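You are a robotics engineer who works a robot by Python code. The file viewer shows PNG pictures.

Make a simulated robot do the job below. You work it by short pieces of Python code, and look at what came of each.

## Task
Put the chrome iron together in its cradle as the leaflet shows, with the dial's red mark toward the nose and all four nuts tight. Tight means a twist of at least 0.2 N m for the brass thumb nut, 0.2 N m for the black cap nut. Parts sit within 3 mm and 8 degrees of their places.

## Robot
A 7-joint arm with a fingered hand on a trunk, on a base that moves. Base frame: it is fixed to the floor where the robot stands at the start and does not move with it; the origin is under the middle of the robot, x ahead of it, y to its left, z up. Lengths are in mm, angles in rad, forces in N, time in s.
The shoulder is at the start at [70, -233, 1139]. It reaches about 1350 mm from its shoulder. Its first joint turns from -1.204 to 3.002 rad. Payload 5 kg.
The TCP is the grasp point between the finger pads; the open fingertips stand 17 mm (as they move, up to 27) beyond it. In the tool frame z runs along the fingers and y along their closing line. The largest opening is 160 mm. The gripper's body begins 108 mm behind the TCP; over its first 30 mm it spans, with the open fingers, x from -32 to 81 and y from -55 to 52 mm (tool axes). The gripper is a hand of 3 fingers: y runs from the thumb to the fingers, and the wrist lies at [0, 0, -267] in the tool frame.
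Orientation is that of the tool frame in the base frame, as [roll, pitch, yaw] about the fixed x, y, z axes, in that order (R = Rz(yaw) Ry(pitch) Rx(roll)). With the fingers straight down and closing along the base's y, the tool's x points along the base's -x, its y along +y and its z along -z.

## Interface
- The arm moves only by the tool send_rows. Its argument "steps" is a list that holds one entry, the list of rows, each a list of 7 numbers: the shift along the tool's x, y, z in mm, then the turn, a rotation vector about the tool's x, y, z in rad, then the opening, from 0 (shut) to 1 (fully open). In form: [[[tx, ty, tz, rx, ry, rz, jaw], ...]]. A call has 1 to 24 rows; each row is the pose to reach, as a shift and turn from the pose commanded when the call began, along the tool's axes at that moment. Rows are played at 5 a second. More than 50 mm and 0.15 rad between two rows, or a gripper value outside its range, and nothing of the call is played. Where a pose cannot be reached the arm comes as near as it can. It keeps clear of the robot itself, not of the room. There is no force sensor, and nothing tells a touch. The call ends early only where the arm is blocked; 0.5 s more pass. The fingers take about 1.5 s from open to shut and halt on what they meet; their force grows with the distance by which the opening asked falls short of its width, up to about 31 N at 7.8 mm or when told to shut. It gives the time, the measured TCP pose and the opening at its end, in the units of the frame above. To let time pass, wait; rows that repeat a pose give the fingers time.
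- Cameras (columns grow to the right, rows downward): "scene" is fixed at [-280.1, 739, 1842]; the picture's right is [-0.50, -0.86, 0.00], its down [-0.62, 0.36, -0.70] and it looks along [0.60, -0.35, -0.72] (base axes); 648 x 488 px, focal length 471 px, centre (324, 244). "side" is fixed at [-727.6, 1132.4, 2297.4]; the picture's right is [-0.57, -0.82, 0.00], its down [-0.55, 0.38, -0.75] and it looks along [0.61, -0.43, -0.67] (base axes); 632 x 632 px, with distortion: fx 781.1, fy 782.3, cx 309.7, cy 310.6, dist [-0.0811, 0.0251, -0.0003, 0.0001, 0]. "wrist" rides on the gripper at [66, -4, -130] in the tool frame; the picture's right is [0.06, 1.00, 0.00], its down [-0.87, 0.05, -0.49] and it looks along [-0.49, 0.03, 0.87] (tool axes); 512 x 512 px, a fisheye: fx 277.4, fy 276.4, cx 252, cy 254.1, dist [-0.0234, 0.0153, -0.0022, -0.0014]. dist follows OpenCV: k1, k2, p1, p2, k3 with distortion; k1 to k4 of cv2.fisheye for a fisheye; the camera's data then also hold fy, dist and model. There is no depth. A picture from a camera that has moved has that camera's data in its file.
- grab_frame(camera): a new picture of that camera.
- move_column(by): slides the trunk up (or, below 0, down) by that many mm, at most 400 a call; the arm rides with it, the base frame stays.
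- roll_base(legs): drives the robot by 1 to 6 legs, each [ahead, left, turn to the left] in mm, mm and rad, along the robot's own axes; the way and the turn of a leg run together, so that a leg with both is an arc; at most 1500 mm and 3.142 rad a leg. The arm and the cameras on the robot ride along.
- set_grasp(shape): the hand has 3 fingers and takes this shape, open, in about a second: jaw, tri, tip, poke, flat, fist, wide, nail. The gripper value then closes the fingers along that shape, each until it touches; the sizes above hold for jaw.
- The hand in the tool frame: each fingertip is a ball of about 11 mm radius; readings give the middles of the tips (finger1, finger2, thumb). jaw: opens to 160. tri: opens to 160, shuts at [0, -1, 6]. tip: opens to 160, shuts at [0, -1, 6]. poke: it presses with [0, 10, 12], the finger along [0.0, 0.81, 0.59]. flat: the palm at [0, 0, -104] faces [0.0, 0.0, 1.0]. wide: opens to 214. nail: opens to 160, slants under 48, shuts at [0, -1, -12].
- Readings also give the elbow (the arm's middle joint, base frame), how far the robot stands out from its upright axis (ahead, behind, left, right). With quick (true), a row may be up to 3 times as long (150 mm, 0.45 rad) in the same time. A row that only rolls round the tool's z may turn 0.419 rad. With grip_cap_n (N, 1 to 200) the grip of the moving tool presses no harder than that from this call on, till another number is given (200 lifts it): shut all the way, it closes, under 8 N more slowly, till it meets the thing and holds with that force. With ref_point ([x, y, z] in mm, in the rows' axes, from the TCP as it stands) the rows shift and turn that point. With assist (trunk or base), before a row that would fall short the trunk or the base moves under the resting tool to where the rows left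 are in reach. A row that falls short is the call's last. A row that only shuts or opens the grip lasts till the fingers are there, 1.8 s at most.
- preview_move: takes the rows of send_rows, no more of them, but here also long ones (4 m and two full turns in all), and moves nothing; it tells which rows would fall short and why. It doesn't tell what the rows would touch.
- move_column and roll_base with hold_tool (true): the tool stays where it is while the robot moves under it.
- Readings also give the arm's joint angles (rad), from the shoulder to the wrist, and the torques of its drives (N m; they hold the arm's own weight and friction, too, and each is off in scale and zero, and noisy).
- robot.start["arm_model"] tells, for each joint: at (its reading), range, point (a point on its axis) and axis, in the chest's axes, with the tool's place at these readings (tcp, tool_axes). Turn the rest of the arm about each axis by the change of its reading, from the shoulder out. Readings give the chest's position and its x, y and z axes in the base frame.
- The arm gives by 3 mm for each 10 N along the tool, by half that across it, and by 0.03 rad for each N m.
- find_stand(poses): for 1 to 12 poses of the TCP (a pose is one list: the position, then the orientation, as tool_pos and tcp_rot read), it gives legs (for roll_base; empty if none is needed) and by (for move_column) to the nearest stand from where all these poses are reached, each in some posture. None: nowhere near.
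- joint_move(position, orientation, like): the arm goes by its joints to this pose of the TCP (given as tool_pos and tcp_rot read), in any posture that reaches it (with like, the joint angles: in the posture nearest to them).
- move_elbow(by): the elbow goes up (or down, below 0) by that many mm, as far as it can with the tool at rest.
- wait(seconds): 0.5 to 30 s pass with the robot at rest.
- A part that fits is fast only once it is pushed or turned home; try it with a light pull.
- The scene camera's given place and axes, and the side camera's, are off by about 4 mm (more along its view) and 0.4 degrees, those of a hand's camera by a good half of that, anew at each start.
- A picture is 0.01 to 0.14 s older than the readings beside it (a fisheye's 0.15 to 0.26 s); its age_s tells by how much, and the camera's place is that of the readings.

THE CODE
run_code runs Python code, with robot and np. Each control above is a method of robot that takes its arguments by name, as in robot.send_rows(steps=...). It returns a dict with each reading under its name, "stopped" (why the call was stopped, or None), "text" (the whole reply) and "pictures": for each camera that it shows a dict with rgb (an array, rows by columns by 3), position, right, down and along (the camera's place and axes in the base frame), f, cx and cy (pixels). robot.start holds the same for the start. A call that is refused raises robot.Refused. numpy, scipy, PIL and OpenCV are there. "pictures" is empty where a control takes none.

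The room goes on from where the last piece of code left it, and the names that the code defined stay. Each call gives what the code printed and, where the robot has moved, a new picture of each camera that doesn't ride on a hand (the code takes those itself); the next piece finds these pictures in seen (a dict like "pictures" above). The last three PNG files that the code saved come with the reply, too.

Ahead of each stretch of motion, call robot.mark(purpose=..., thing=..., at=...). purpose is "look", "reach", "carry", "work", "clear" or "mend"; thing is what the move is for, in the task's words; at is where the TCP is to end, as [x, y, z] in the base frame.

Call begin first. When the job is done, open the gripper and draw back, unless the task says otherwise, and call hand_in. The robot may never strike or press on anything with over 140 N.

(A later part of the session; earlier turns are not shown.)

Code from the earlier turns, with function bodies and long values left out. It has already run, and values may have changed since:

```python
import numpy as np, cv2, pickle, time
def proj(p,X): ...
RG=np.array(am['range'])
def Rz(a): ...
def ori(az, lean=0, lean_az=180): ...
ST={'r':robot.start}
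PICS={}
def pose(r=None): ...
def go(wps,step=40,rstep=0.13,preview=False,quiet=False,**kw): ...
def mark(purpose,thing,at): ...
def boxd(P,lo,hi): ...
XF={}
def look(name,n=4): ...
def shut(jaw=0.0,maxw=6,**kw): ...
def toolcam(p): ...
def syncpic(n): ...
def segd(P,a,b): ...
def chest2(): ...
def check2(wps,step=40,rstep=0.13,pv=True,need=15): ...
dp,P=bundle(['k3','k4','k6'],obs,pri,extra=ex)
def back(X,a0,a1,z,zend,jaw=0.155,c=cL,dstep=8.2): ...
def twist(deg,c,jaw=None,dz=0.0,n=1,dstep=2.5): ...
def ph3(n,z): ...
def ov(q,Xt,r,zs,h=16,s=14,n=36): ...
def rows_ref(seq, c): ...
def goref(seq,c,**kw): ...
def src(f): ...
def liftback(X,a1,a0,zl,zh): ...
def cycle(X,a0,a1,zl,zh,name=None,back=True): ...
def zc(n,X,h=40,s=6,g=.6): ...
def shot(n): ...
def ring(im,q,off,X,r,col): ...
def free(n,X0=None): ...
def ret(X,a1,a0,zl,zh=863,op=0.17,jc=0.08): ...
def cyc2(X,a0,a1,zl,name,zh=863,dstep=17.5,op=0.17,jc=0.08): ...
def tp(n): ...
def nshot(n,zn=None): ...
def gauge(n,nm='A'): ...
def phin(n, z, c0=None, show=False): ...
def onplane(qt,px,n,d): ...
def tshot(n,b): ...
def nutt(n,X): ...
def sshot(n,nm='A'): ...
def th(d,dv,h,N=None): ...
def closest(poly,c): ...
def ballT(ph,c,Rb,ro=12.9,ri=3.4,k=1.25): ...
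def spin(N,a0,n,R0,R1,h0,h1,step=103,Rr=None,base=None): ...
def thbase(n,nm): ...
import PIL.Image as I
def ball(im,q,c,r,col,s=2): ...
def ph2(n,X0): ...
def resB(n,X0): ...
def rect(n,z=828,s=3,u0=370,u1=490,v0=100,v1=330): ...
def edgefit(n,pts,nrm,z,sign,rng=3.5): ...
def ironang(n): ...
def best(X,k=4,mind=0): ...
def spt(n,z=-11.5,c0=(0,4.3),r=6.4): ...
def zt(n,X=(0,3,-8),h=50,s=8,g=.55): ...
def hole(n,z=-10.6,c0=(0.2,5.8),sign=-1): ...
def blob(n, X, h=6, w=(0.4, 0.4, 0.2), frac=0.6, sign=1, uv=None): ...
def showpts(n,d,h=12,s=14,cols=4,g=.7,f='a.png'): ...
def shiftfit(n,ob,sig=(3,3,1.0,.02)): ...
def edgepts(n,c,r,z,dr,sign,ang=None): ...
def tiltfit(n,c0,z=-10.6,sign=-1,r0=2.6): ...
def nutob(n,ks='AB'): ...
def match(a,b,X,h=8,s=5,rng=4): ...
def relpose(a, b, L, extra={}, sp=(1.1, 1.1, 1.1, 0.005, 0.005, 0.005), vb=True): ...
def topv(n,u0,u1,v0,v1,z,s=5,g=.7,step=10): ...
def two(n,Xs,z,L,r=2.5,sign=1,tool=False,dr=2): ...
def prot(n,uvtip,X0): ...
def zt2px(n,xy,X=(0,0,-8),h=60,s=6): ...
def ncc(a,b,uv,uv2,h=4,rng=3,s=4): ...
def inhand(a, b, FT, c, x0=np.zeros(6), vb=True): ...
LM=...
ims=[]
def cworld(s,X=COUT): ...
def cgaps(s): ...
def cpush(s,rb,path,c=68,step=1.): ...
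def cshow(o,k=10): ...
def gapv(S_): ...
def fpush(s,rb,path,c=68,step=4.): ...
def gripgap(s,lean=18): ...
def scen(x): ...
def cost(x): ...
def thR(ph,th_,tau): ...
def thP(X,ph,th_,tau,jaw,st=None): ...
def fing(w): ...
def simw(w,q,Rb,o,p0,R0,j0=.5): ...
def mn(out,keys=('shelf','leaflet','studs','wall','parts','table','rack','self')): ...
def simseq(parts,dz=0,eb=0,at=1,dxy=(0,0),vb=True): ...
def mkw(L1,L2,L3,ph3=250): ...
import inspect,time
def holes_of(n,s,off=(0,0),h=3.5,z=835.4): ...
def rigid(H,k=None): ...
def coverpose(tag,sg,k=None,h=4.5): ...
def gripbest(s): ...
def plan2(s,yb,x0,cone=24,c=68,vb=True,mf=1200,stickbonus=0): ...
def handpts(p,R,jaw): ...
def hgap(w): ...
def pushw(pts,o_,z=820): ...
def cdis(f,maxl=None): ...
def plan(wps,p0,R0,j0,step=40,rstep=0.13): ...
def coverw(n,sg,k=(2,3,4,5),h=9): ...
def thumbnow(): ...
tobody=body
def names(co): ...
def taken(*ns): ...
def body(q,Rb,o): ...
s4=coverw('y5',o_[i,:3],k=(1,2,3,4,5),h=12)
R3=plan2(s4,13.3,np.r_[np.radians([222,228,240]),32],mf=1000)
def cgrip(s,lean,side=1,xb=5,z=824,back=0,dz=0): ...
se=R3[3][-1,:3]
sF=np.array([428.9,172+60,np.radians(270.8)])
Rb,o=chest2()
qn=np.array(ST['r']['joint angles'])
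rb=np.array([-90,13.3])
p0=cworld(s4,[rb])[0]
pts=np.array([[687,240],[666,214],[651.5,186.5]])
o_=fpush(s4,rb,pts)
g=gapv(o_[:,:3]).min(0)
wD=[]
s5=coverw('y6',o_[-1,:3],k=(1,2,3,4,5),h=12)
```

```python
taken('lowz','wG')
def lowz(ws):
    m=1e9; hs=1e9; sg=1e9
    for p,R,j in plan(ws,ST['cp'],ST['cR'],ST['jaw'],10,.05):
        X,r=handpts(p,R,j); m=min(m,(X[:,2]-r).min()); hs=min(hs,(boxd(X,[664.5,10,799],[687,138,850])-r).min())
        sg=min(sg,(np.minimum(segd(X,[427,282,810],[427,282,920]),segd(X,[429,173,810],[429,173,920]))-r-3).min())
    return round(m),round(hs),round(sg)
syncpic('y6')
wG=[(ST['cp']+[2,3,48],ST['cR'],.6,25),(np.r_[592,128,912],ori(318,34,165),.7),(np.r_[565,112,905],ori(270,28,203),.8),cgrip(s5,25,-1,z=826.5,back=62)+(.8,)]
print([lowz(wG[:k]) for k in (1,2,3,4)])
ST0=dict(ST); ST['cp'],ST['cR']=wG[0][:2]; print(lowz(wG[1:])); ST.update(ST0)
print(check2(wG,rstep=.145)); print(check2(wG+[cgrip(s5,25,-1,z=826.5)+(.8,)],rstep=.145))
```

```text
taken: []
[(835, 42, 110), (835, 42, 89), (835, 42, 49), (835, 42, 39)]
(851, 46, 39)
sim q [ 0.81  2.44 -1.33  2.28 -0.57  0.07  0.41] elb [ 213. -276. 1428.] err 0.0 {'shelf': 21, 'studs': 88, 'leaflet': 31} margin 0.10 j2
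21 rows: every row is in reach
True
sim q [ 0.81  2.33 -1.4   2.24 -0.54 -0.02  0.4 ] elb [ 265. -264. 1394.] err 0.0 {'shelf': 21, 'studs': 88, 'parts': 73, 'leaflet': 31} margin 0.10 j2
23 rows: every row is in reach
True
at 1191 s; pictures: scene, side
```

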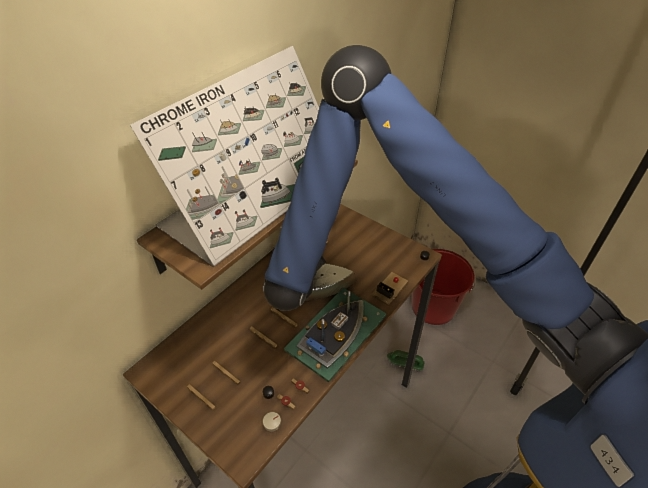

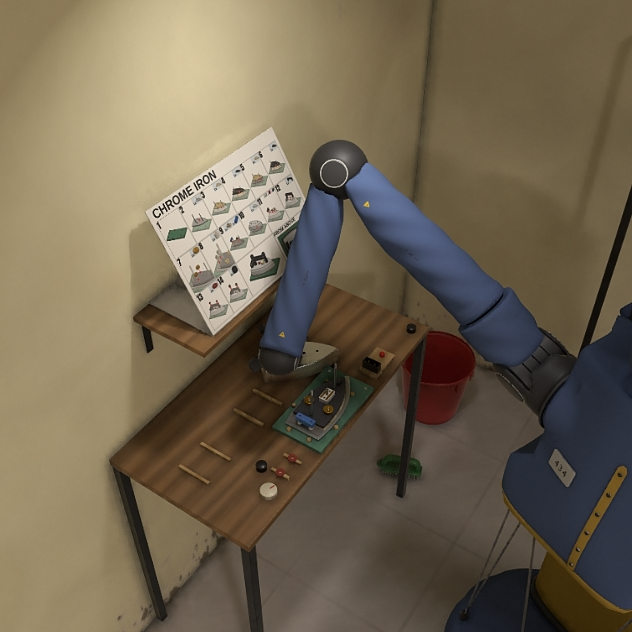

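```python
wG=[(ST['cp']+[2,3,48],ST['cR'],.6,25),(np.r_[586,128,912],ori(318,34,165),.7),(np.r_[560,112,905],ori(270,28,203),.8),cgrip(s5,25,-1,z=826.5,back=58)+(.8,)]
if check2(wG,rstep=.145,pv=False):
    mark('reach','chrome cover',cgrip(s5,25,-1,z=826.5)[0])
    go(wG,rstep=.145)
    look('y7')
    s6=coverw('y7',s5,k=(0,1,2,3,4,5),h=12)
    I.fromarray(PICS['y7']['rgb']).resize((1024,1024)).save('a.png')
    I.fromarray(topv('y7',440,720,0,260,810,s=4,step=20)).save('b.png')
```

```text
sim q [ 0.81  2.43 -1.34  2.27 -0.57  0.06  0.41] elb [ 216. -275. 1427.] err 0.0 {'shelf': 21, 'studs': 88, 'leaflet': 33} margin 0.10 j2
t 1195.7 p [559.13 110.59 881.6 ] az 225.18 z [0.295, 0.301, -0.907] open 126.7 stop None
   q [0.801, 2.429, -1.33, 2.276, -0.567, 0.059, 0.412] elb [ 216. -276. 1437.] chest z 1148.1 tq [-11.57, 28.53, 13.73, -5.81, 1.22, -0.37, 0.18]
   meas-cmd [-0.01 -1.83  2.53] [0.04 0.15 0.15]
y7 [580.7 135.1] 226.1 [1.1 1.1 0.1 1.5 0.5 0.3] {'stick': 34.5, 'handle': 9.1, 'cradle': 1.4, 'wall': 88.2, 'spare': 40.7}
at 1196 s; pictures: scene, side, a.png, b.png
```

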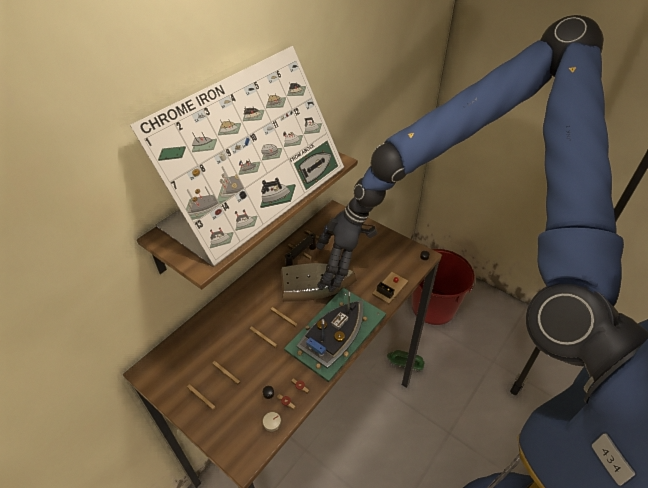

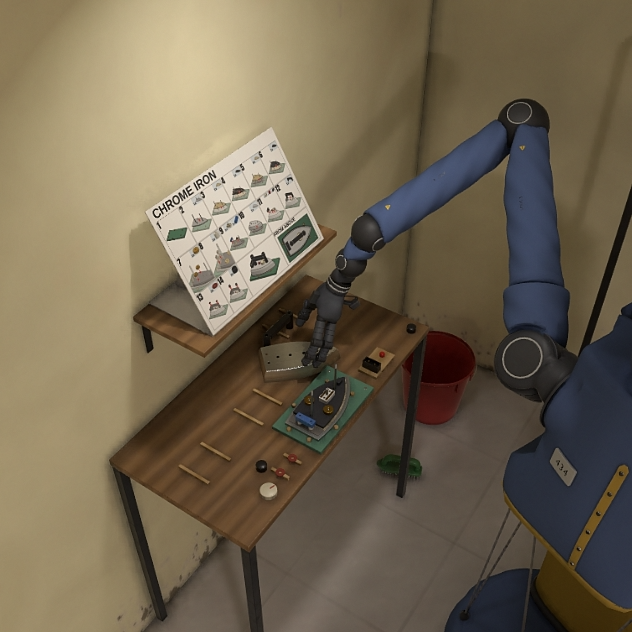

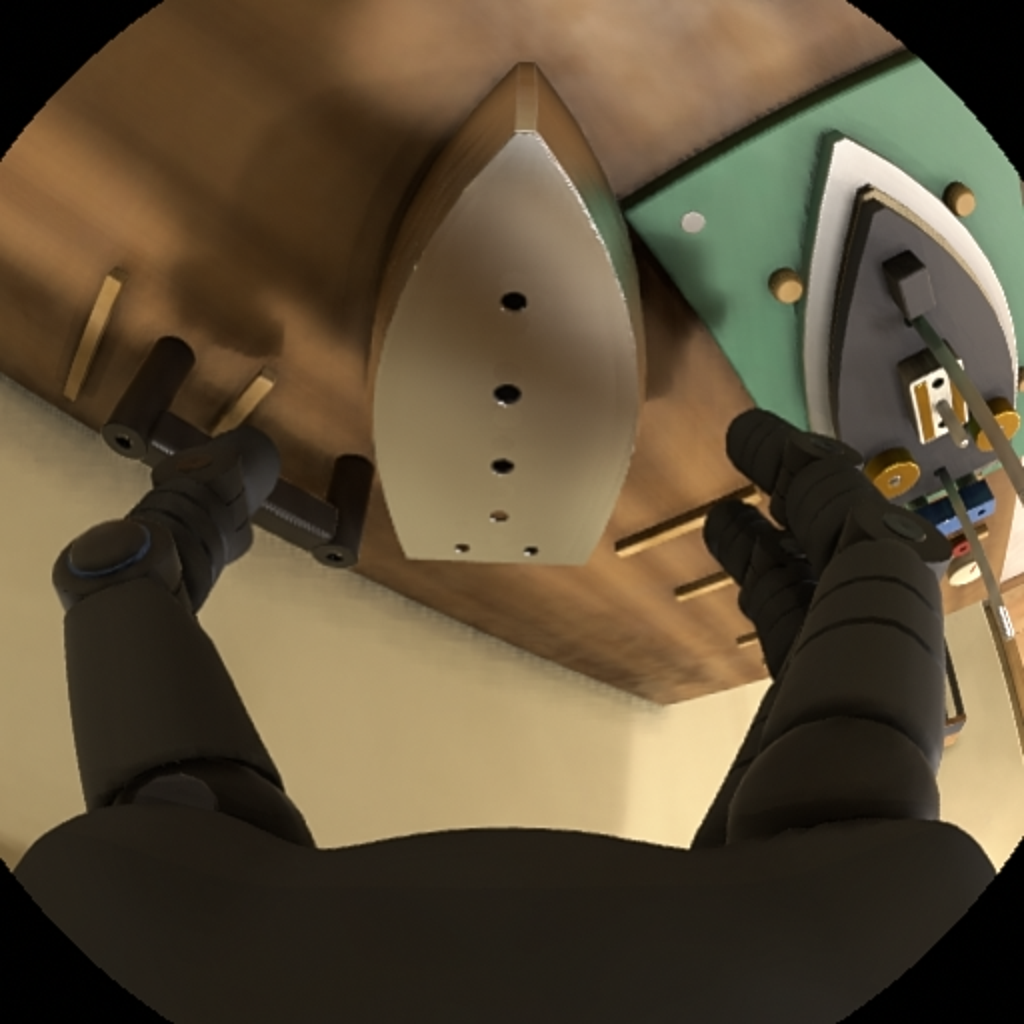

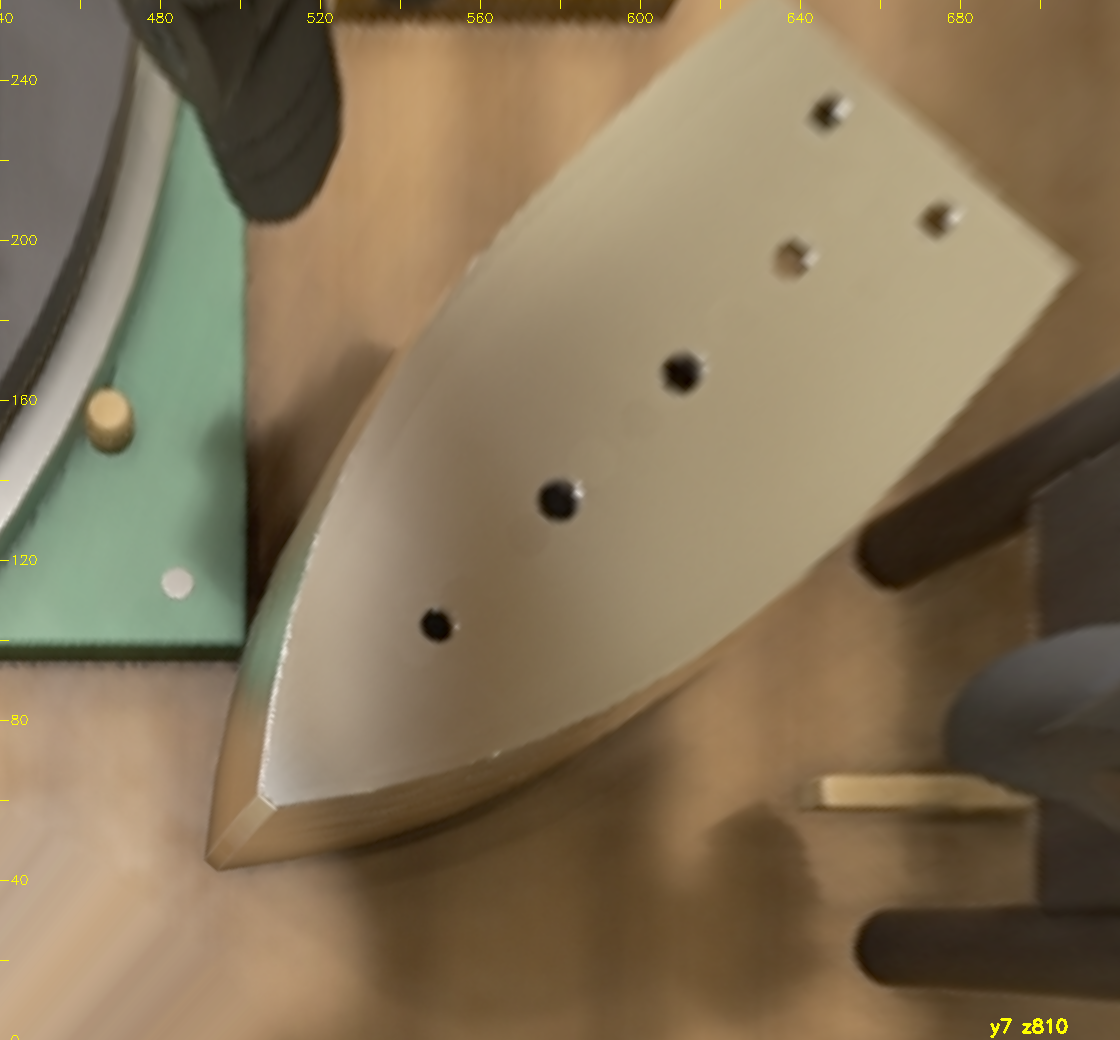

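```python
syncpic('y7')
pg,Rg=cgrip(s6,25,-1,z=826.3)
X,r=handpts(pg,Rg,.8); print(X[[0,1,5,6,10,11]].round(1))
if check2([(pg,Rg,.8)],pv=False):
    go([(pg-Rg[:,2]*22,Rg,.79,22),(pg,Rg,.79,12)])
    look('y8')
    s7=coverw('y8',s6,k=(0,1,2),h=12); print(tobody(s7,pose()[0]))
    I.fromarray(PICS['y8']['rgb']).resize((1024,1024)).save('a.png')
```

```text
[[515.6 175.2 815. ]
 [526.2 174.7 800. ]
 [534.5 194.8 827.7]
 [545.1 194.3 812.7]
 [632.6  81.4 821.3]
 [631.6  92.  806.4]]
sim q [ 0.8   2.32 -1.39  2.23 -0.53 -0.02  0.39] elb [ 271. -266. 1396.] err 0.0 {'shelf': 26, 'parts': 73, 'leaflet': 35} margin 0.17 j2
t 1197.5 p [577.23 132.64 824.9 ] az 226.04 z [0.294, 0.301, -0.907] open 126.6 stop None
   q [0.794, 2.316, -1.386, 2.232, -0.534, -0.024, 0.391] elb [ 269. -259. 1400.] chest z 1148.1 tq [-7.92, 29.54, 13.42, -4.14, 1.25, -0.25, 0.15]
   meas-cmd [ 0.04  1.09 -1.4 ] [-0.19 -0.   -0.09]
y8 [578.1 135.7] 224.4 [0.6 0.8 0.2] {'stick': 34.7, 'handle': 9.6, 'cradle': -2.9, 'wall': 89.9, 'spare': 42.8}
[3.16 1.37]
at 1198 s; pictures: scene, side, a.png
```

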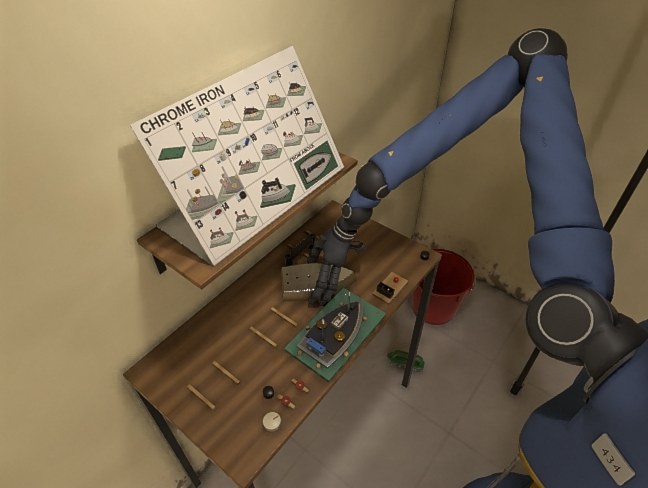

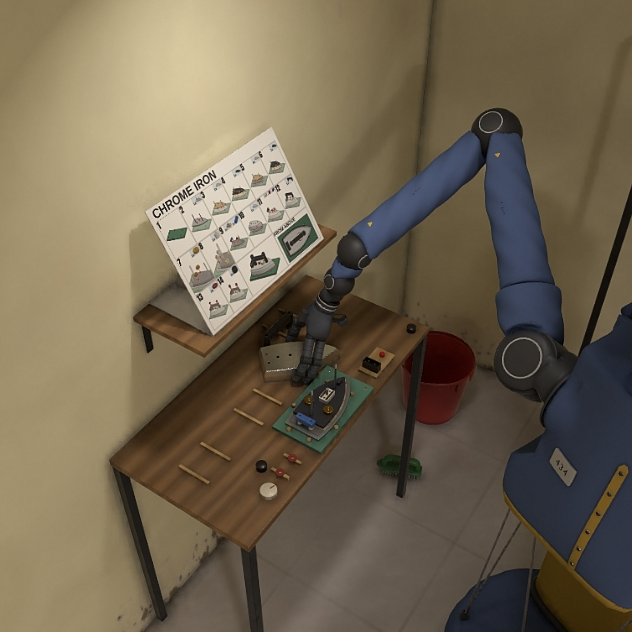

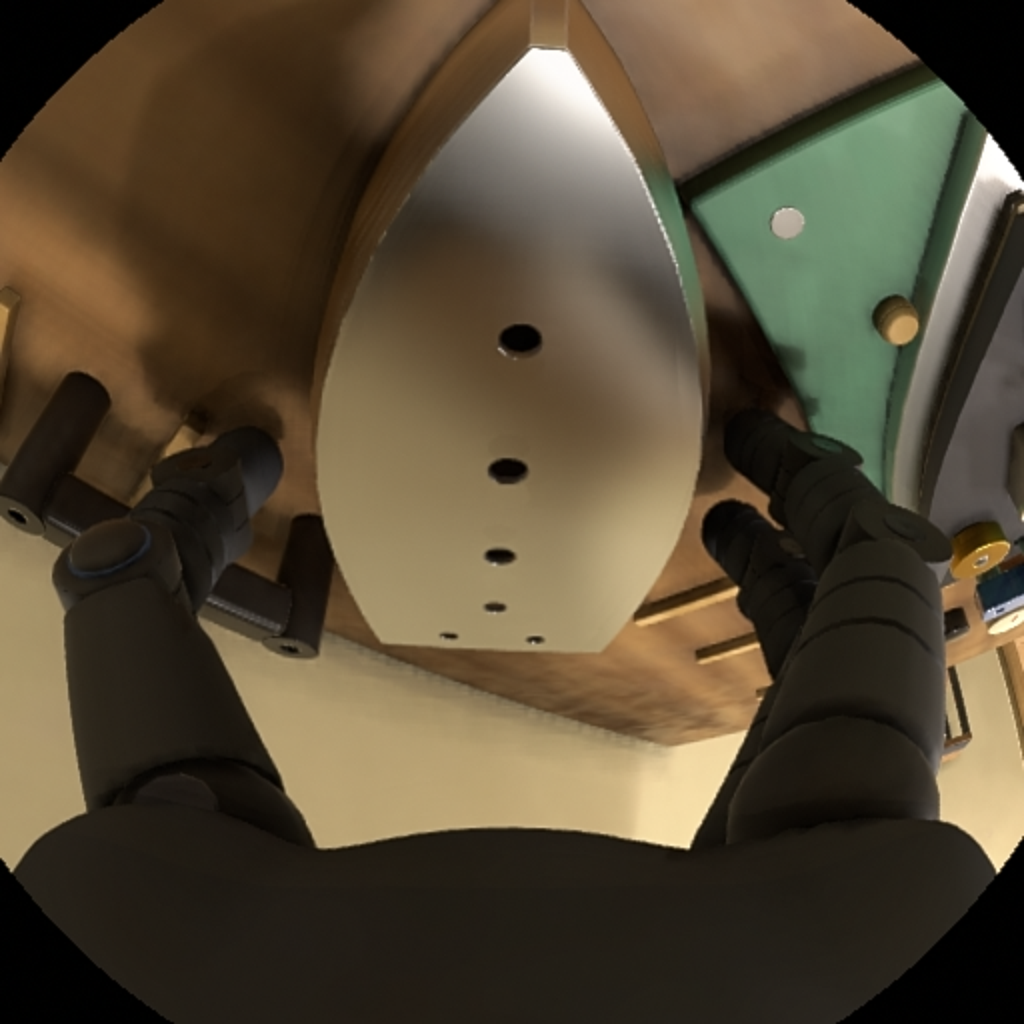

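```python
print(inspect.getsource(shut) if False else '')
go([(ST['cp']+[0,0,1],ST['cR'],.72)],quiet=True,grip_cap_n=200)
go([(ST['cp'],ST['cR'],.5)])
look('y9'); print(ST['r']['opening'],ST['r']['fingertips'])
mark('carry','chrome cover',[429,228,845])
go([(ST['cp']+[-2,-2,20],ST['cR'],.5,8)])
look('y10'); print(ST['r']['opening'],ST['r']['fingertips'])
I.fromarray(np.hstack([PICS['y9']['rgb'],PICS['y10']['rgb']])).resize((1536,768)).save('a.png')
```

```text
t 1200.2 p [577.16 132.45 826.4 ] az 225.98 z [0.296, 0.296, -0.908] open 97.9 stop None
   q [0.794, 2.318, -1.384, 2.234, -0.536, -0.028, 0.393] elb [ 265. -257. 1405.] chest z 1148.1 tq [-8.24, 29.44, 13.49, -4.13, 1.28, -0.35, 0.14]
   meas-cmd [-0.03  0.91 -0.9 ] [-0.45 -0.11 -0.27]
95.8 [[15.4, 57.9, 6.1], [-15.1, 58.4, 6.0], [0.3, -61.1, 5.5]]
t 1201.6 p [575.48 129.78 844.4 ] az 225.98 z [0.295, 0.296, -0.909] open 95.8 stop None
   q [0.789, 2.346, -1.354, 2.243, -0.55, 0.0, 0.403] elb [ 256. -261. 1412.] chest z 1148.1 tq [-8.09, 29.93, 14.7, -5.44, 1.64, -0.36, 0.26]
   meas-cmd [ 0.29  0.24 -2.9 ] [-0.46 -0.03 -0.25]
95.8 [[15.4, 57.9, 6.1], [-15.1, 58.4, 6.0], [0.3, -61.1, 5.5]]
at 1202 s; pictures: scene, side, a.png
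```

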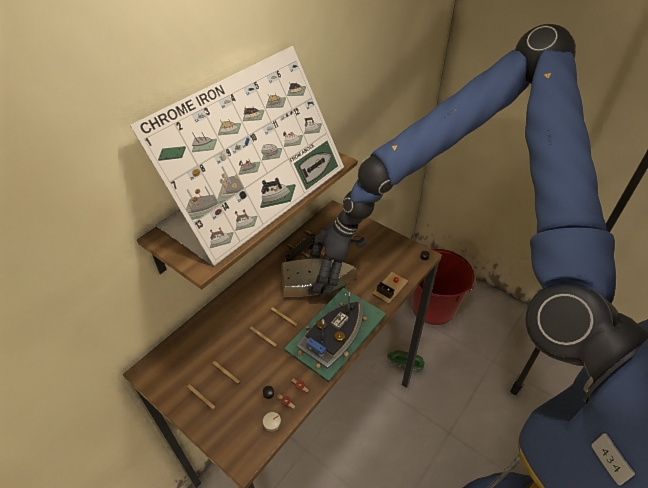

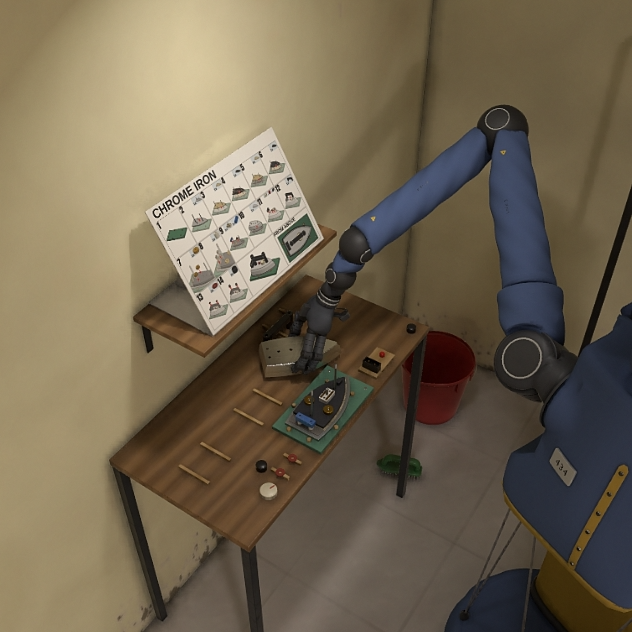

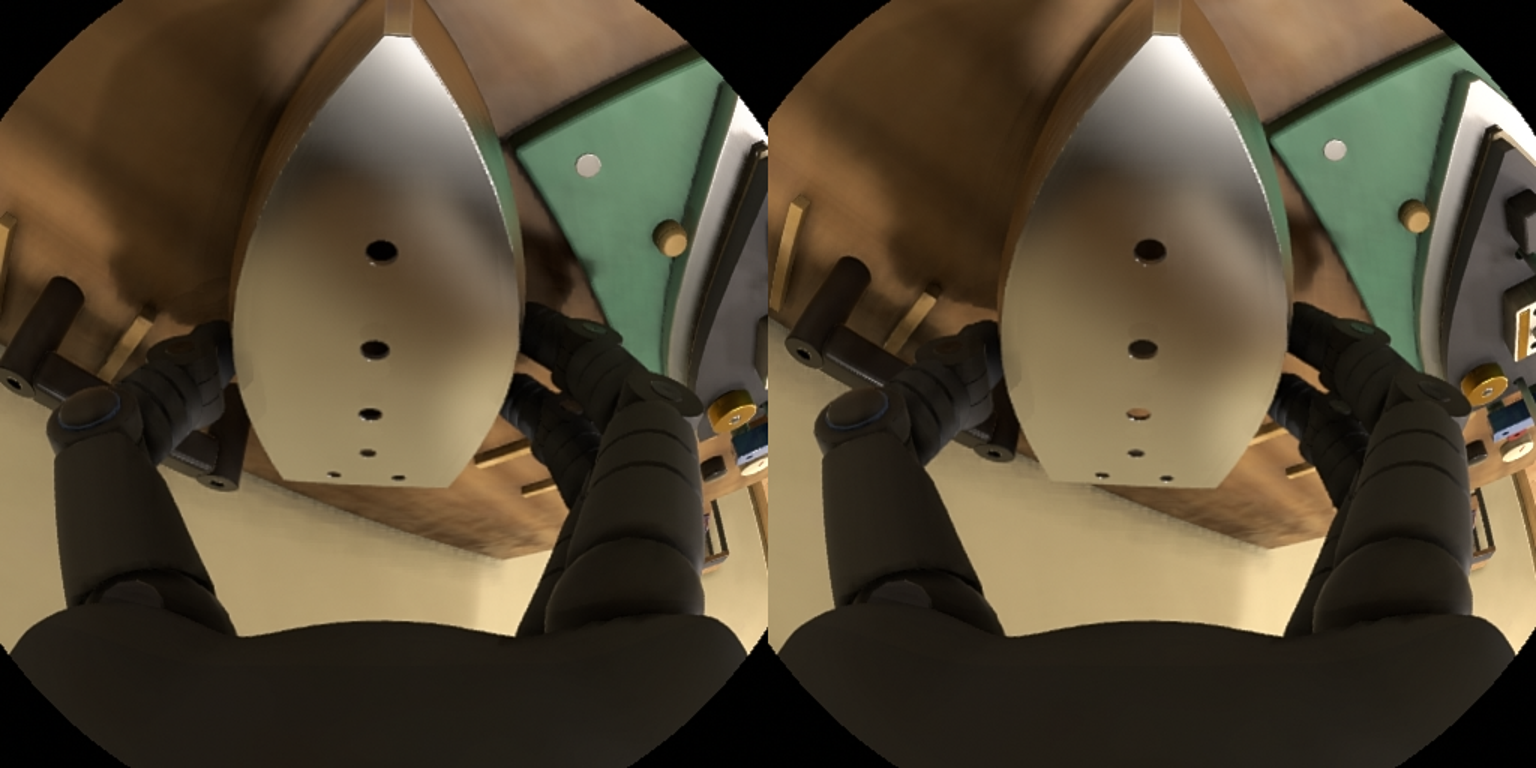

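```python
a=topv('y9',500,660,50,220,835.4,s=6,step=10); I.fromarray(a).save('a.png')
b=topv('y7',500,660,50,220,835.4,s=6,step=10); I.fromarray(b).save('b.png')
```

```text
at 1202 s; pictures: a.png, b.png
```

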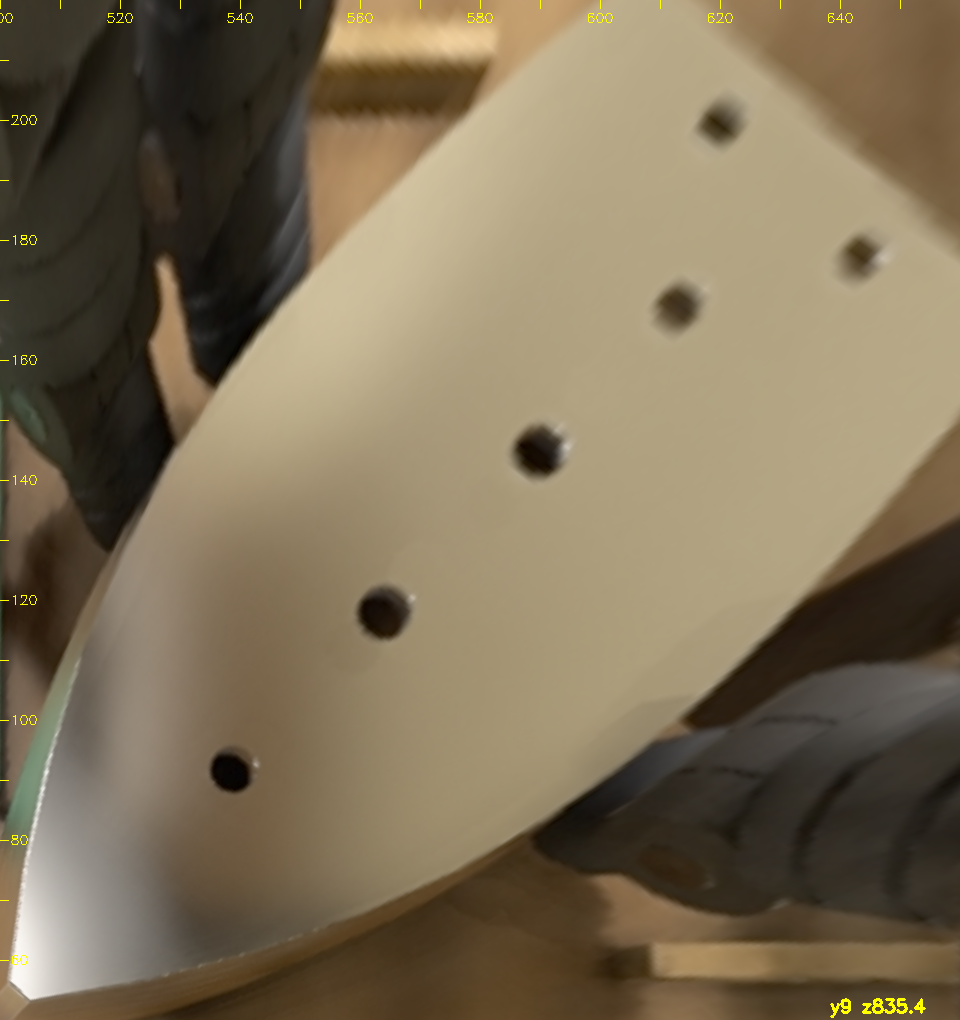

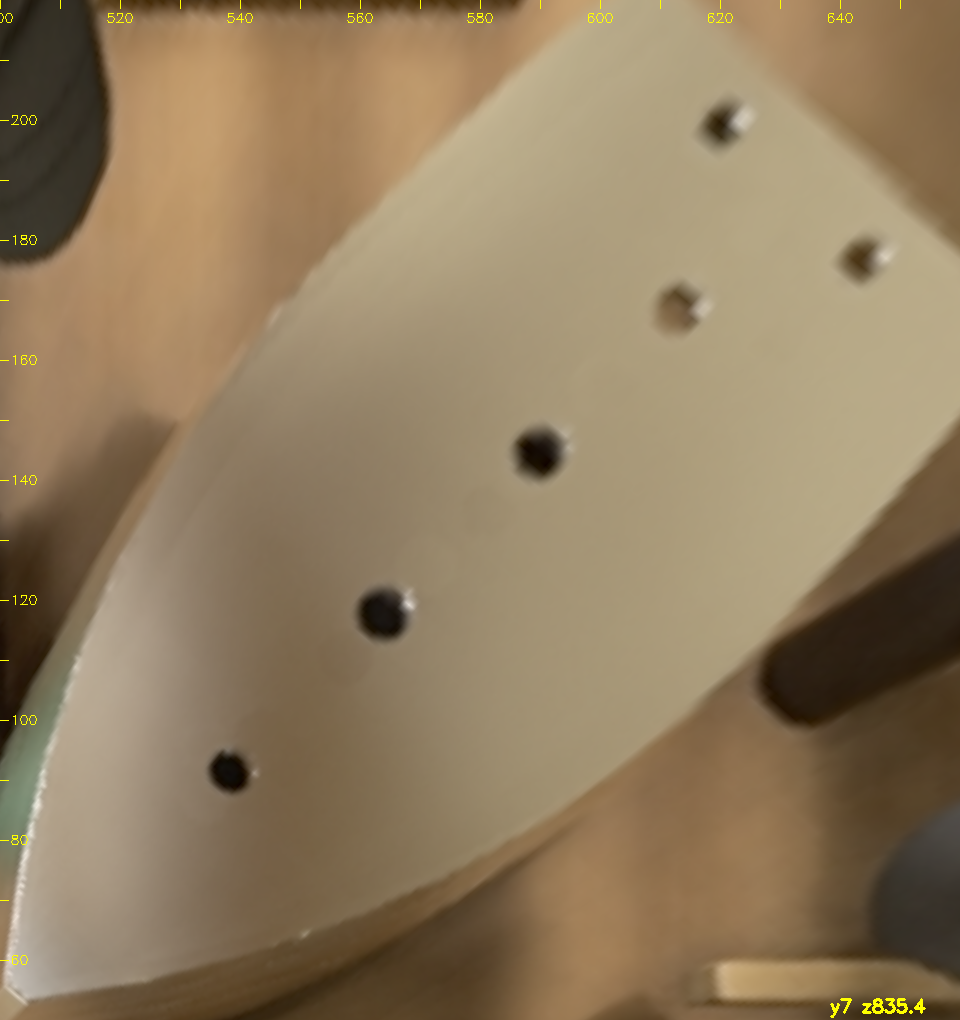

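```python
print({k:np.round(v,1).tolist() for k,v in XF.items()}); print({k:np.round(v,1).tolist() for k,v in P.items()}); print(np.round(LM,1).tolist() if not isinstance(LM,dict) else LM)
ims=[]
for n in ('y9','y7'):
    row=[]
    for X in ([539,91.7],[613.2,169]):
        im=topv(n,X[0]-8,X[0]+8,X[1]-8,X[1]+8,835.4,s=30,step=2); cv2.circle(im,(240,240),120,(255,0,0),1); row.append(im[:480,:480])
    ims.append(np.hstack(row))
I.fromarray(np.vstack(ims)).save('a.png')
```

```text
{'scrN': [372.2, 114.0, 810.1], 'scrF': [482.0, 113.7, 810.1], 'pegNN': [388.9, 151.6, 815.1], 'pegNF': [465.3, 152.0, 814.4], 'pegSN': [365.0, 266.7, 815.1], 'pegSF': [490.0, 266.9, 814.8], 'pegRN': [398.2, 336.2, 815.3], 'pegRF': [457.5, 336.7, 814.3], 'ppF': [565.1, 86.2, 805.5], 'ppN': [537.7, 162.4, 805.8], 'ppR': [566.0, 192.2, 805.6], 'ppB': [593.8, 161.9, 805.8], 'mAF': [572.7, 280.4, 806.1], 'mAR': [571.8, 386.2, 806.6], 'mBF': [563.0, 489.8, 805.2], 'mBR': [566.9, 594.1, 807.0], 'blu1': [461.3, -8.8, 811.8], 'blu2': [488.7, 7.7, 811.7], 'nut2': [594.9, -20.2, 809.7], 'nut1': [472.4, 529.1, 808.6], 'sp2': [385.0, -111.7, 810.2], 'sp1': [391.0, 560.3, 809.1], 'cv1': [692.2, 230.3, 835.2], 'cv2': [691.8, 266.3, 835.4], 'cv3': [691.8, 303.1, 836.2], 'cv4': [692.0, 336.6, 835.4], 'hd1': [674.5, 23.9, 847.8], 'hd2': [680.9, 132.3, 843.3], 'stFb': [498.0, -110.1, 804.1], 'stFt': [499.2, -114.4, 900.9], 'stRb': [603.9, -114.2, 805.5], 'stRt': [603.5, -113.6, 906.9], 'ssL': [567.1, -81.3, 838.0], 'nose': [429.6, -106.7, 808.0], 'tabNR': [348.8, -192.8, 796.9], 'tabNL': [349.4, 642.3, 796.7], 'c1': [356.5, 99.7, 809.7], 'c2': [498.7, 100.6, 810.2], 'c3': [356.2, 347.8, 810.4], 'c4': [497.4, 349.2, 809.1]}
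{'scrN': [372.3, 113.8, 810.3], 'pegNN': [389.2, 151.3, 815.5], 'pegRF': [458.5, 336.3, 814.6], 'pegSN': [364.8, 266.9, 815.1], 'A': [455.6, 252.1, 843.2], 'B': [399.5, 251.4, 843.2], 'post': [442.0, 309.4, 844.7], 'rear': [427.1, 281.8, 920.0], 'legL': [362.1, 623.3, 1.0], 'legR': [360.8, -169.9, 1.0], 'sp': [390.1, 555.6, 810.2], 'st2': [522.5, 351.8, 804.5], 'pegRN': [398.5, 336.4, 815.5], 'pin1': [427.6, 226.0, 839.3], 'pin2': [427.2, 199.7, 839.3], 'front': [428.5, 175.5, 920.0], 'postN': [410.1, 309.3, 844.7]}
Traceback (most recent call last):
  File "code514", line 1, in <module>
    print({k:np.round(v,1).tolist() for k,v in XF.items()}); print({k:np.round(v,1).tolist() for k,v in P.items()}); print(np.round(LM,1).tolist() if not isinstance(LM,dict) else LM)
                                                                                                                           ~~~~~~~~^^^^^^
ValueError: setting an array element with a sequence. The requested array has an inhomogeneous shape after 1 dimensions. The detected shape was (13,) + inhomogeneous part.
at 1202 s; pictures: none, as the robot has not moved
```

```python
print([np.round(x,1).tolist() for x in LM])
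ims=[]
for n in ('y9','y7'):
    row=[]
    for X in ([539,91.7],[613.2,169]):
        im=topv(n,X[0]-8,X[0]+8,X[1]-8,X[1]+8,835.4,s=30,step=2); cv2.circle(im,(240,240),120,(255,0,0),1); row.append(im[:480,:480])
    ims.append(np.hstack(row))
I.fromarray(np.vstack(ims)).save('a.png')
```

```text
[[388.9, 151.6, 815.1], [465.3, 152.0, 814.4], [372.2, 114.0, 810.1], [482.0, 113.7, 810.1], [428.5, 103.0, 820.0, 9.0], [357, 99, 810, 6], [498.7, 99.0, 810.0, 6.0], [429, 152, 836, 12], [410, 309, 846, 6], [443, 309, 846, 6], [399.5, 387.6, 807.0, 12.0], [357, 349, 810, 6], [428, 61, 810, 6]]
at 1202 s; pictures: a.png
```

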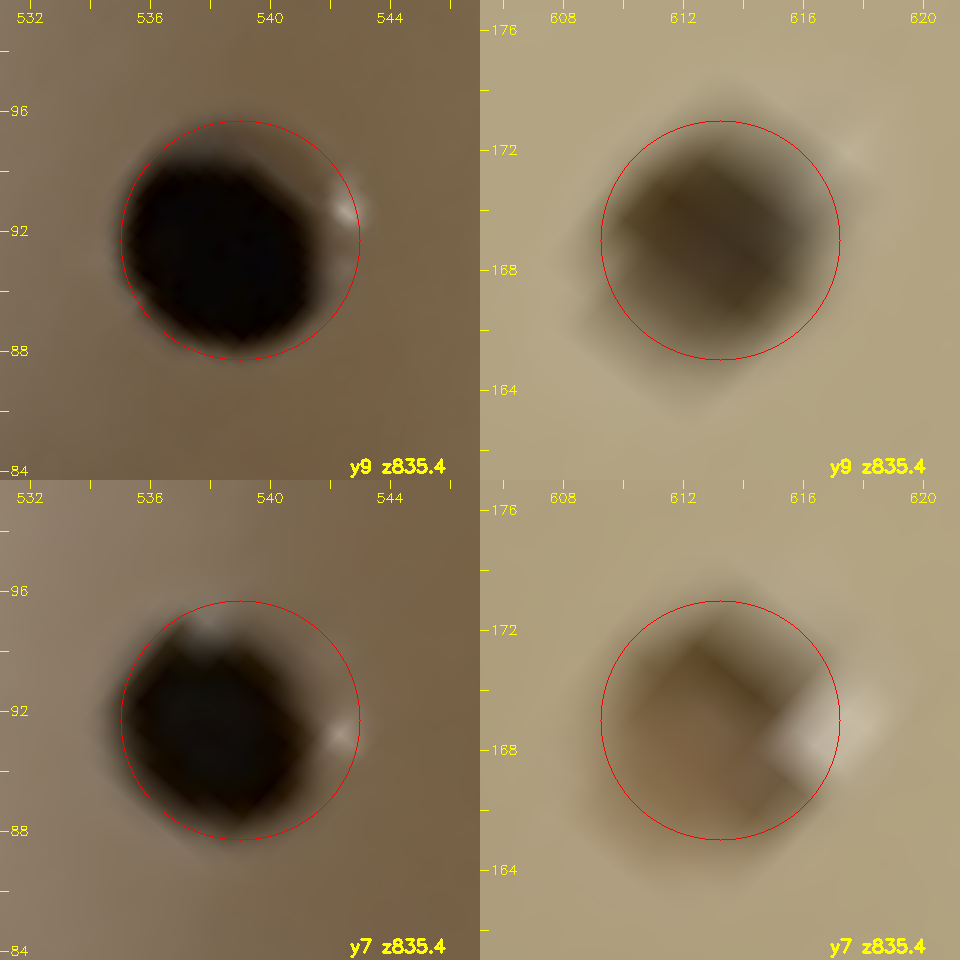

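```python
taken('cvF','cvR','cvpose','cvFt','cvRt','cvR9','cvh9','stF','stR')
cvF=np.array([538.95,91.8,835.4]); d=np.array([613.0,168.8,835.4])-cvF; cvR=cvF+d/np.linalg.norm(d)*106
p9,cvR9=tp('y9'); cvFt=cvR9.T@(cvF-p9); cvRt=cvR9.T@(cvR-p9); cvh9=np.degrees(np.arctan2(-d[1],-d[0]))%360; print(cvFt.round(2),cvRt.round(2),cvh9)
def cvpose(F,h): 
    R=Rz(h-cvh9)@cvR9; return np.array(F,float)-R@cvFt,R
stF=np.array([429.2,174.0,920]); stR=np.array([427.8,280.2,920])
qt=toolcam(PICS['y10']); im=np.ascontiguousarray(np.array(I.fromarray(PICS['y10']['rgb']).resize((1024,1024))))
for F,h,c in (((505,130,965),262,(255,0,0)),((490,160,965),266,(0,255,0)),((505,190,965),270,(0,255,255)),((500,215,965),270,(255,255,0)),((515,170,965),255,(255,0,255)),((429,174,965),270,(255,255,255))):
    p,R=cvpose(F,h)
    for X in (stF,stR):
        u=np.ravel(proj(qt,R.T@(X-p)))*2; cv2.circle(im,(int(u[0]),int(u[1])),6,c,2)
    if F[0]<430:
        for X in LM:
            u=np.ravel(proj(qt,R.T@(np.array(X[:3])-p)))*2; cv2.circle(im,(int(u[0]),int(u[1])),3,c,-1)
I.fromarray(im).save('a.png')
```

```text
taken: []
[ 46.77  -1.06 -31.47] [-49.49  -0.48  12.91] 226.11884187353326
at 1202 s; pictures: a.png
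```

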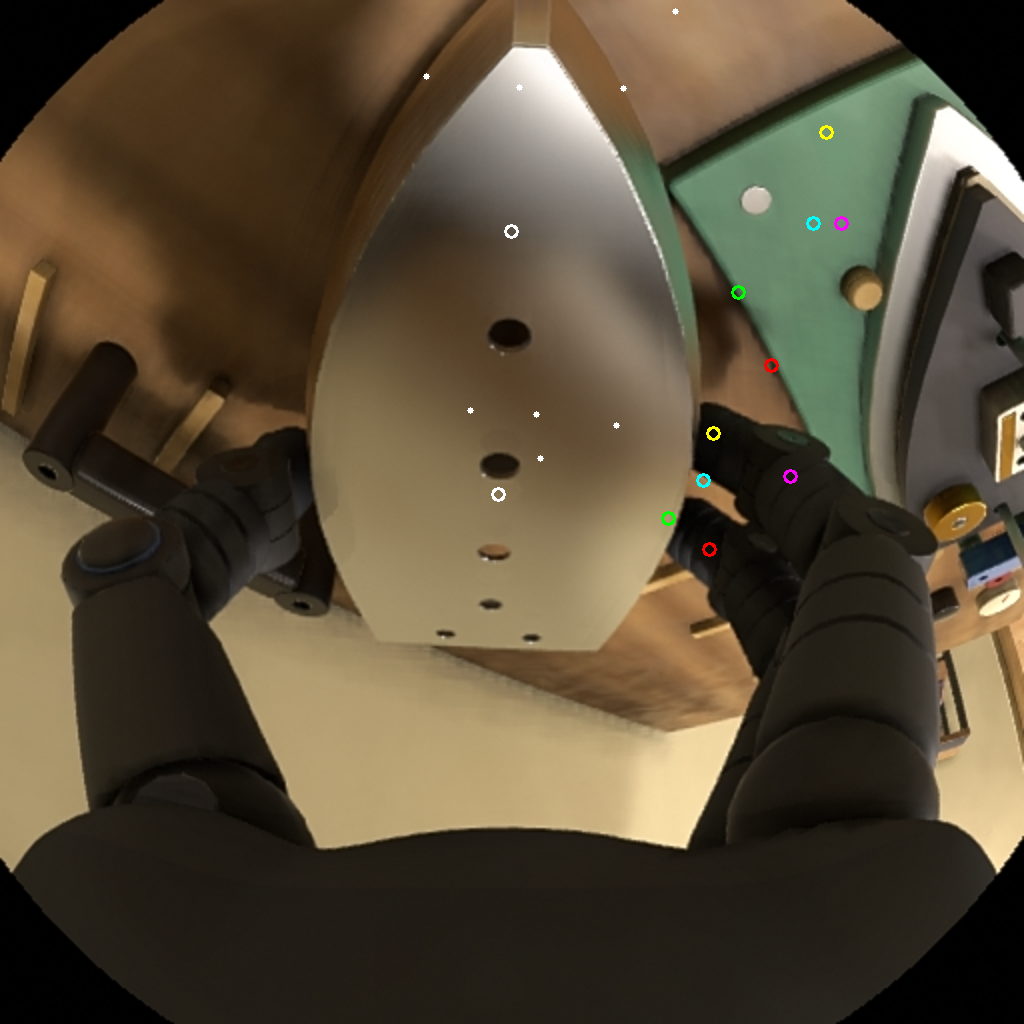

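```python
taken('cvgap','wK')
for F,h in (((497,182,965),262),((495,186,965),263),((495,188,965),261)):
    p,R=cvpose(F,h); print(F,h,[ (np.ravel(proj(qt,R.T@(X-p)))*2).round() for X in (stF,stR)],p.round())
def cvgap(ws):
    # gap between the held cover / fingers and the two long studs
    out=[]
    for p,R,j in plan(ws,ST['cp'],ST['cR'],ST['jaw'],8,.04):
        F=p+R@cvFt; d=F-(p+R@cvRt); h=np.arctan2(d[1],d[0]); s=np.r_[F[:2]-60*np.array([np.cos(h),np.sin(h)]),h]; poly=cworld(s)[:88].astype(np.float32)
        g=min(max(-cv2.pointPolygonTest(poly,(float(X[0]),float(X[1])),True)-3,F[2]-36-920) for X in (stF,stR))
        X,r=handpts(p,R,.61); g2=(np.minimum(segd(X,[427.8,280,810],stR),segd(X,[429,174,810],stF))-r-3).min()
        g3=max(-cv2.pointPolygonTest(poly,(675.,127.),True)-10.5,F[2]-36-849)
        out.append((g,g2,g3))
    return np.min(out,0).round(1)
wK=[cvpose((524,82,895),231)+(.5,),cvpose((500,110,955),246)+(.5,),cvpose((495,186,966),262)+(.5,)]
print(cvgap(wK)); print(check2(wK,step=25,rstep=.1))
print(check2(wK+[cvpose((429.2,174,966),270.7)+(.5,),cvpose((429.2,174,880),270.7)+(.5,)],need=-20))
```

```text
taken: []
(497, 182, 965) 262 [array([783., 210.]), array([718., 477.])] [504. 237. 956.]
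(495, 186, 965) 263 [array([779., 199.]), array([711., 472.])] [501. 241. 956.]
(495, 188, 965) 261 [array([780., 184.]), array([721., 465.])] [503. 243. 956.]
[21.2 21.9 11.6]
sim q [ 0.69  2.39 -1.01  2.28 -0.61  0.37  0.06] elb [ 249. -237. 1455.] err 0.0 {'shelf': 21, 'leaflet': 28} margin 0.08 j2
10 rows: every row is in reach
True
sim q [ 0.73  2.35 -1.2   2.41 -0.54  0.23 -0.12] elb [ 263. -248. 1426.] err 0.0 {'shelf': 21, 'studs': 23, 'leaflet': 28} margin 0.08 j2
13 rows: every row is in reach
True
at 1202 s; pictures: scene, side
```

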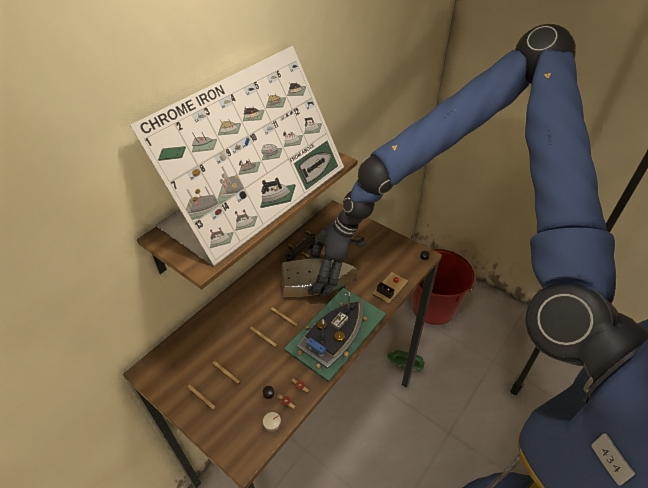

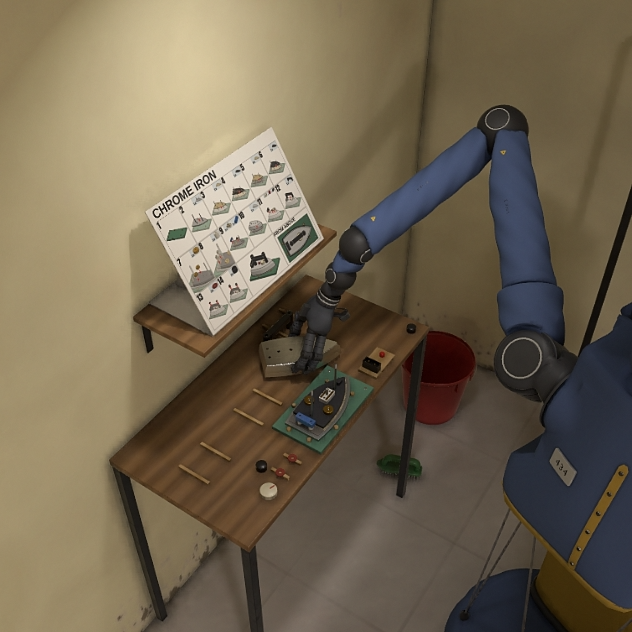

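```python
wK=[cvpose((524,82,895),231)+(.5,),cvpose((500,110,957),246)+(.5,),cvpose((496,178,967),262)+(.5,)]
go(wK,step=22,rstep=.08)
look('y11'); print(ST['r']['opening'])
im=np.ascontiguousarray(np.array(I.fromarray(PICS['y11']['rgb']).resize((1024,1024))))
I.fromarray(im).save('a.png')
I.fromarray(np.hstack([topv('y11',X[0]-12,X[0]+12,X[1]-12,X[1]+12,920,s=24,step=4)[:570,:570] for X in (stF,stR)])).save('b.png')
print(np.abs(PICS['y11']['rgb'][160:175,245:265].astype(float)-PICS['y10']['rgb'][160:175,245:265]).mean())
for n in ('y9','y10','y11'): print(n,[blob(n,[0,0,0],h=h,sign=-1,uv=u).round(2) for u,h in (((254.5,167.5),14),((250,233),13),((245,302),8))])
```

```text
t 1204.5 p [501.18 232.17 955.5 ] az 261.28 z [0.064, 0.412, -0.909] open 95.8 stop None
   q [0.763, 2.37, -1.03, 2.285, -0.677, 0.356, 0.045] elb [ 241. -251. 1436.] chest z 1150.2 tq [-5.26, 29.06, 15.51, -7.24, 1.67, -0.08, 0.17]
   meas-cmd [-1.88 -1.03 -2.5 ] [-0.06  0.38 -0.42]
95.8
28.637777777777778
y9 [array([253.86, 166.72]), array([250.41, 231.83]), array([245.03, 301.8 ])]
y10 [array([253.99, 166.41]), array([249.38, 230.85]), array([244.91, 302.05])]
y11 [array([258.32, 164.82]), array([250.27, 237.12]), array([245.06, 302.  ])]
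at 1205 s; pictures: scene, side, a.png, b.png
```

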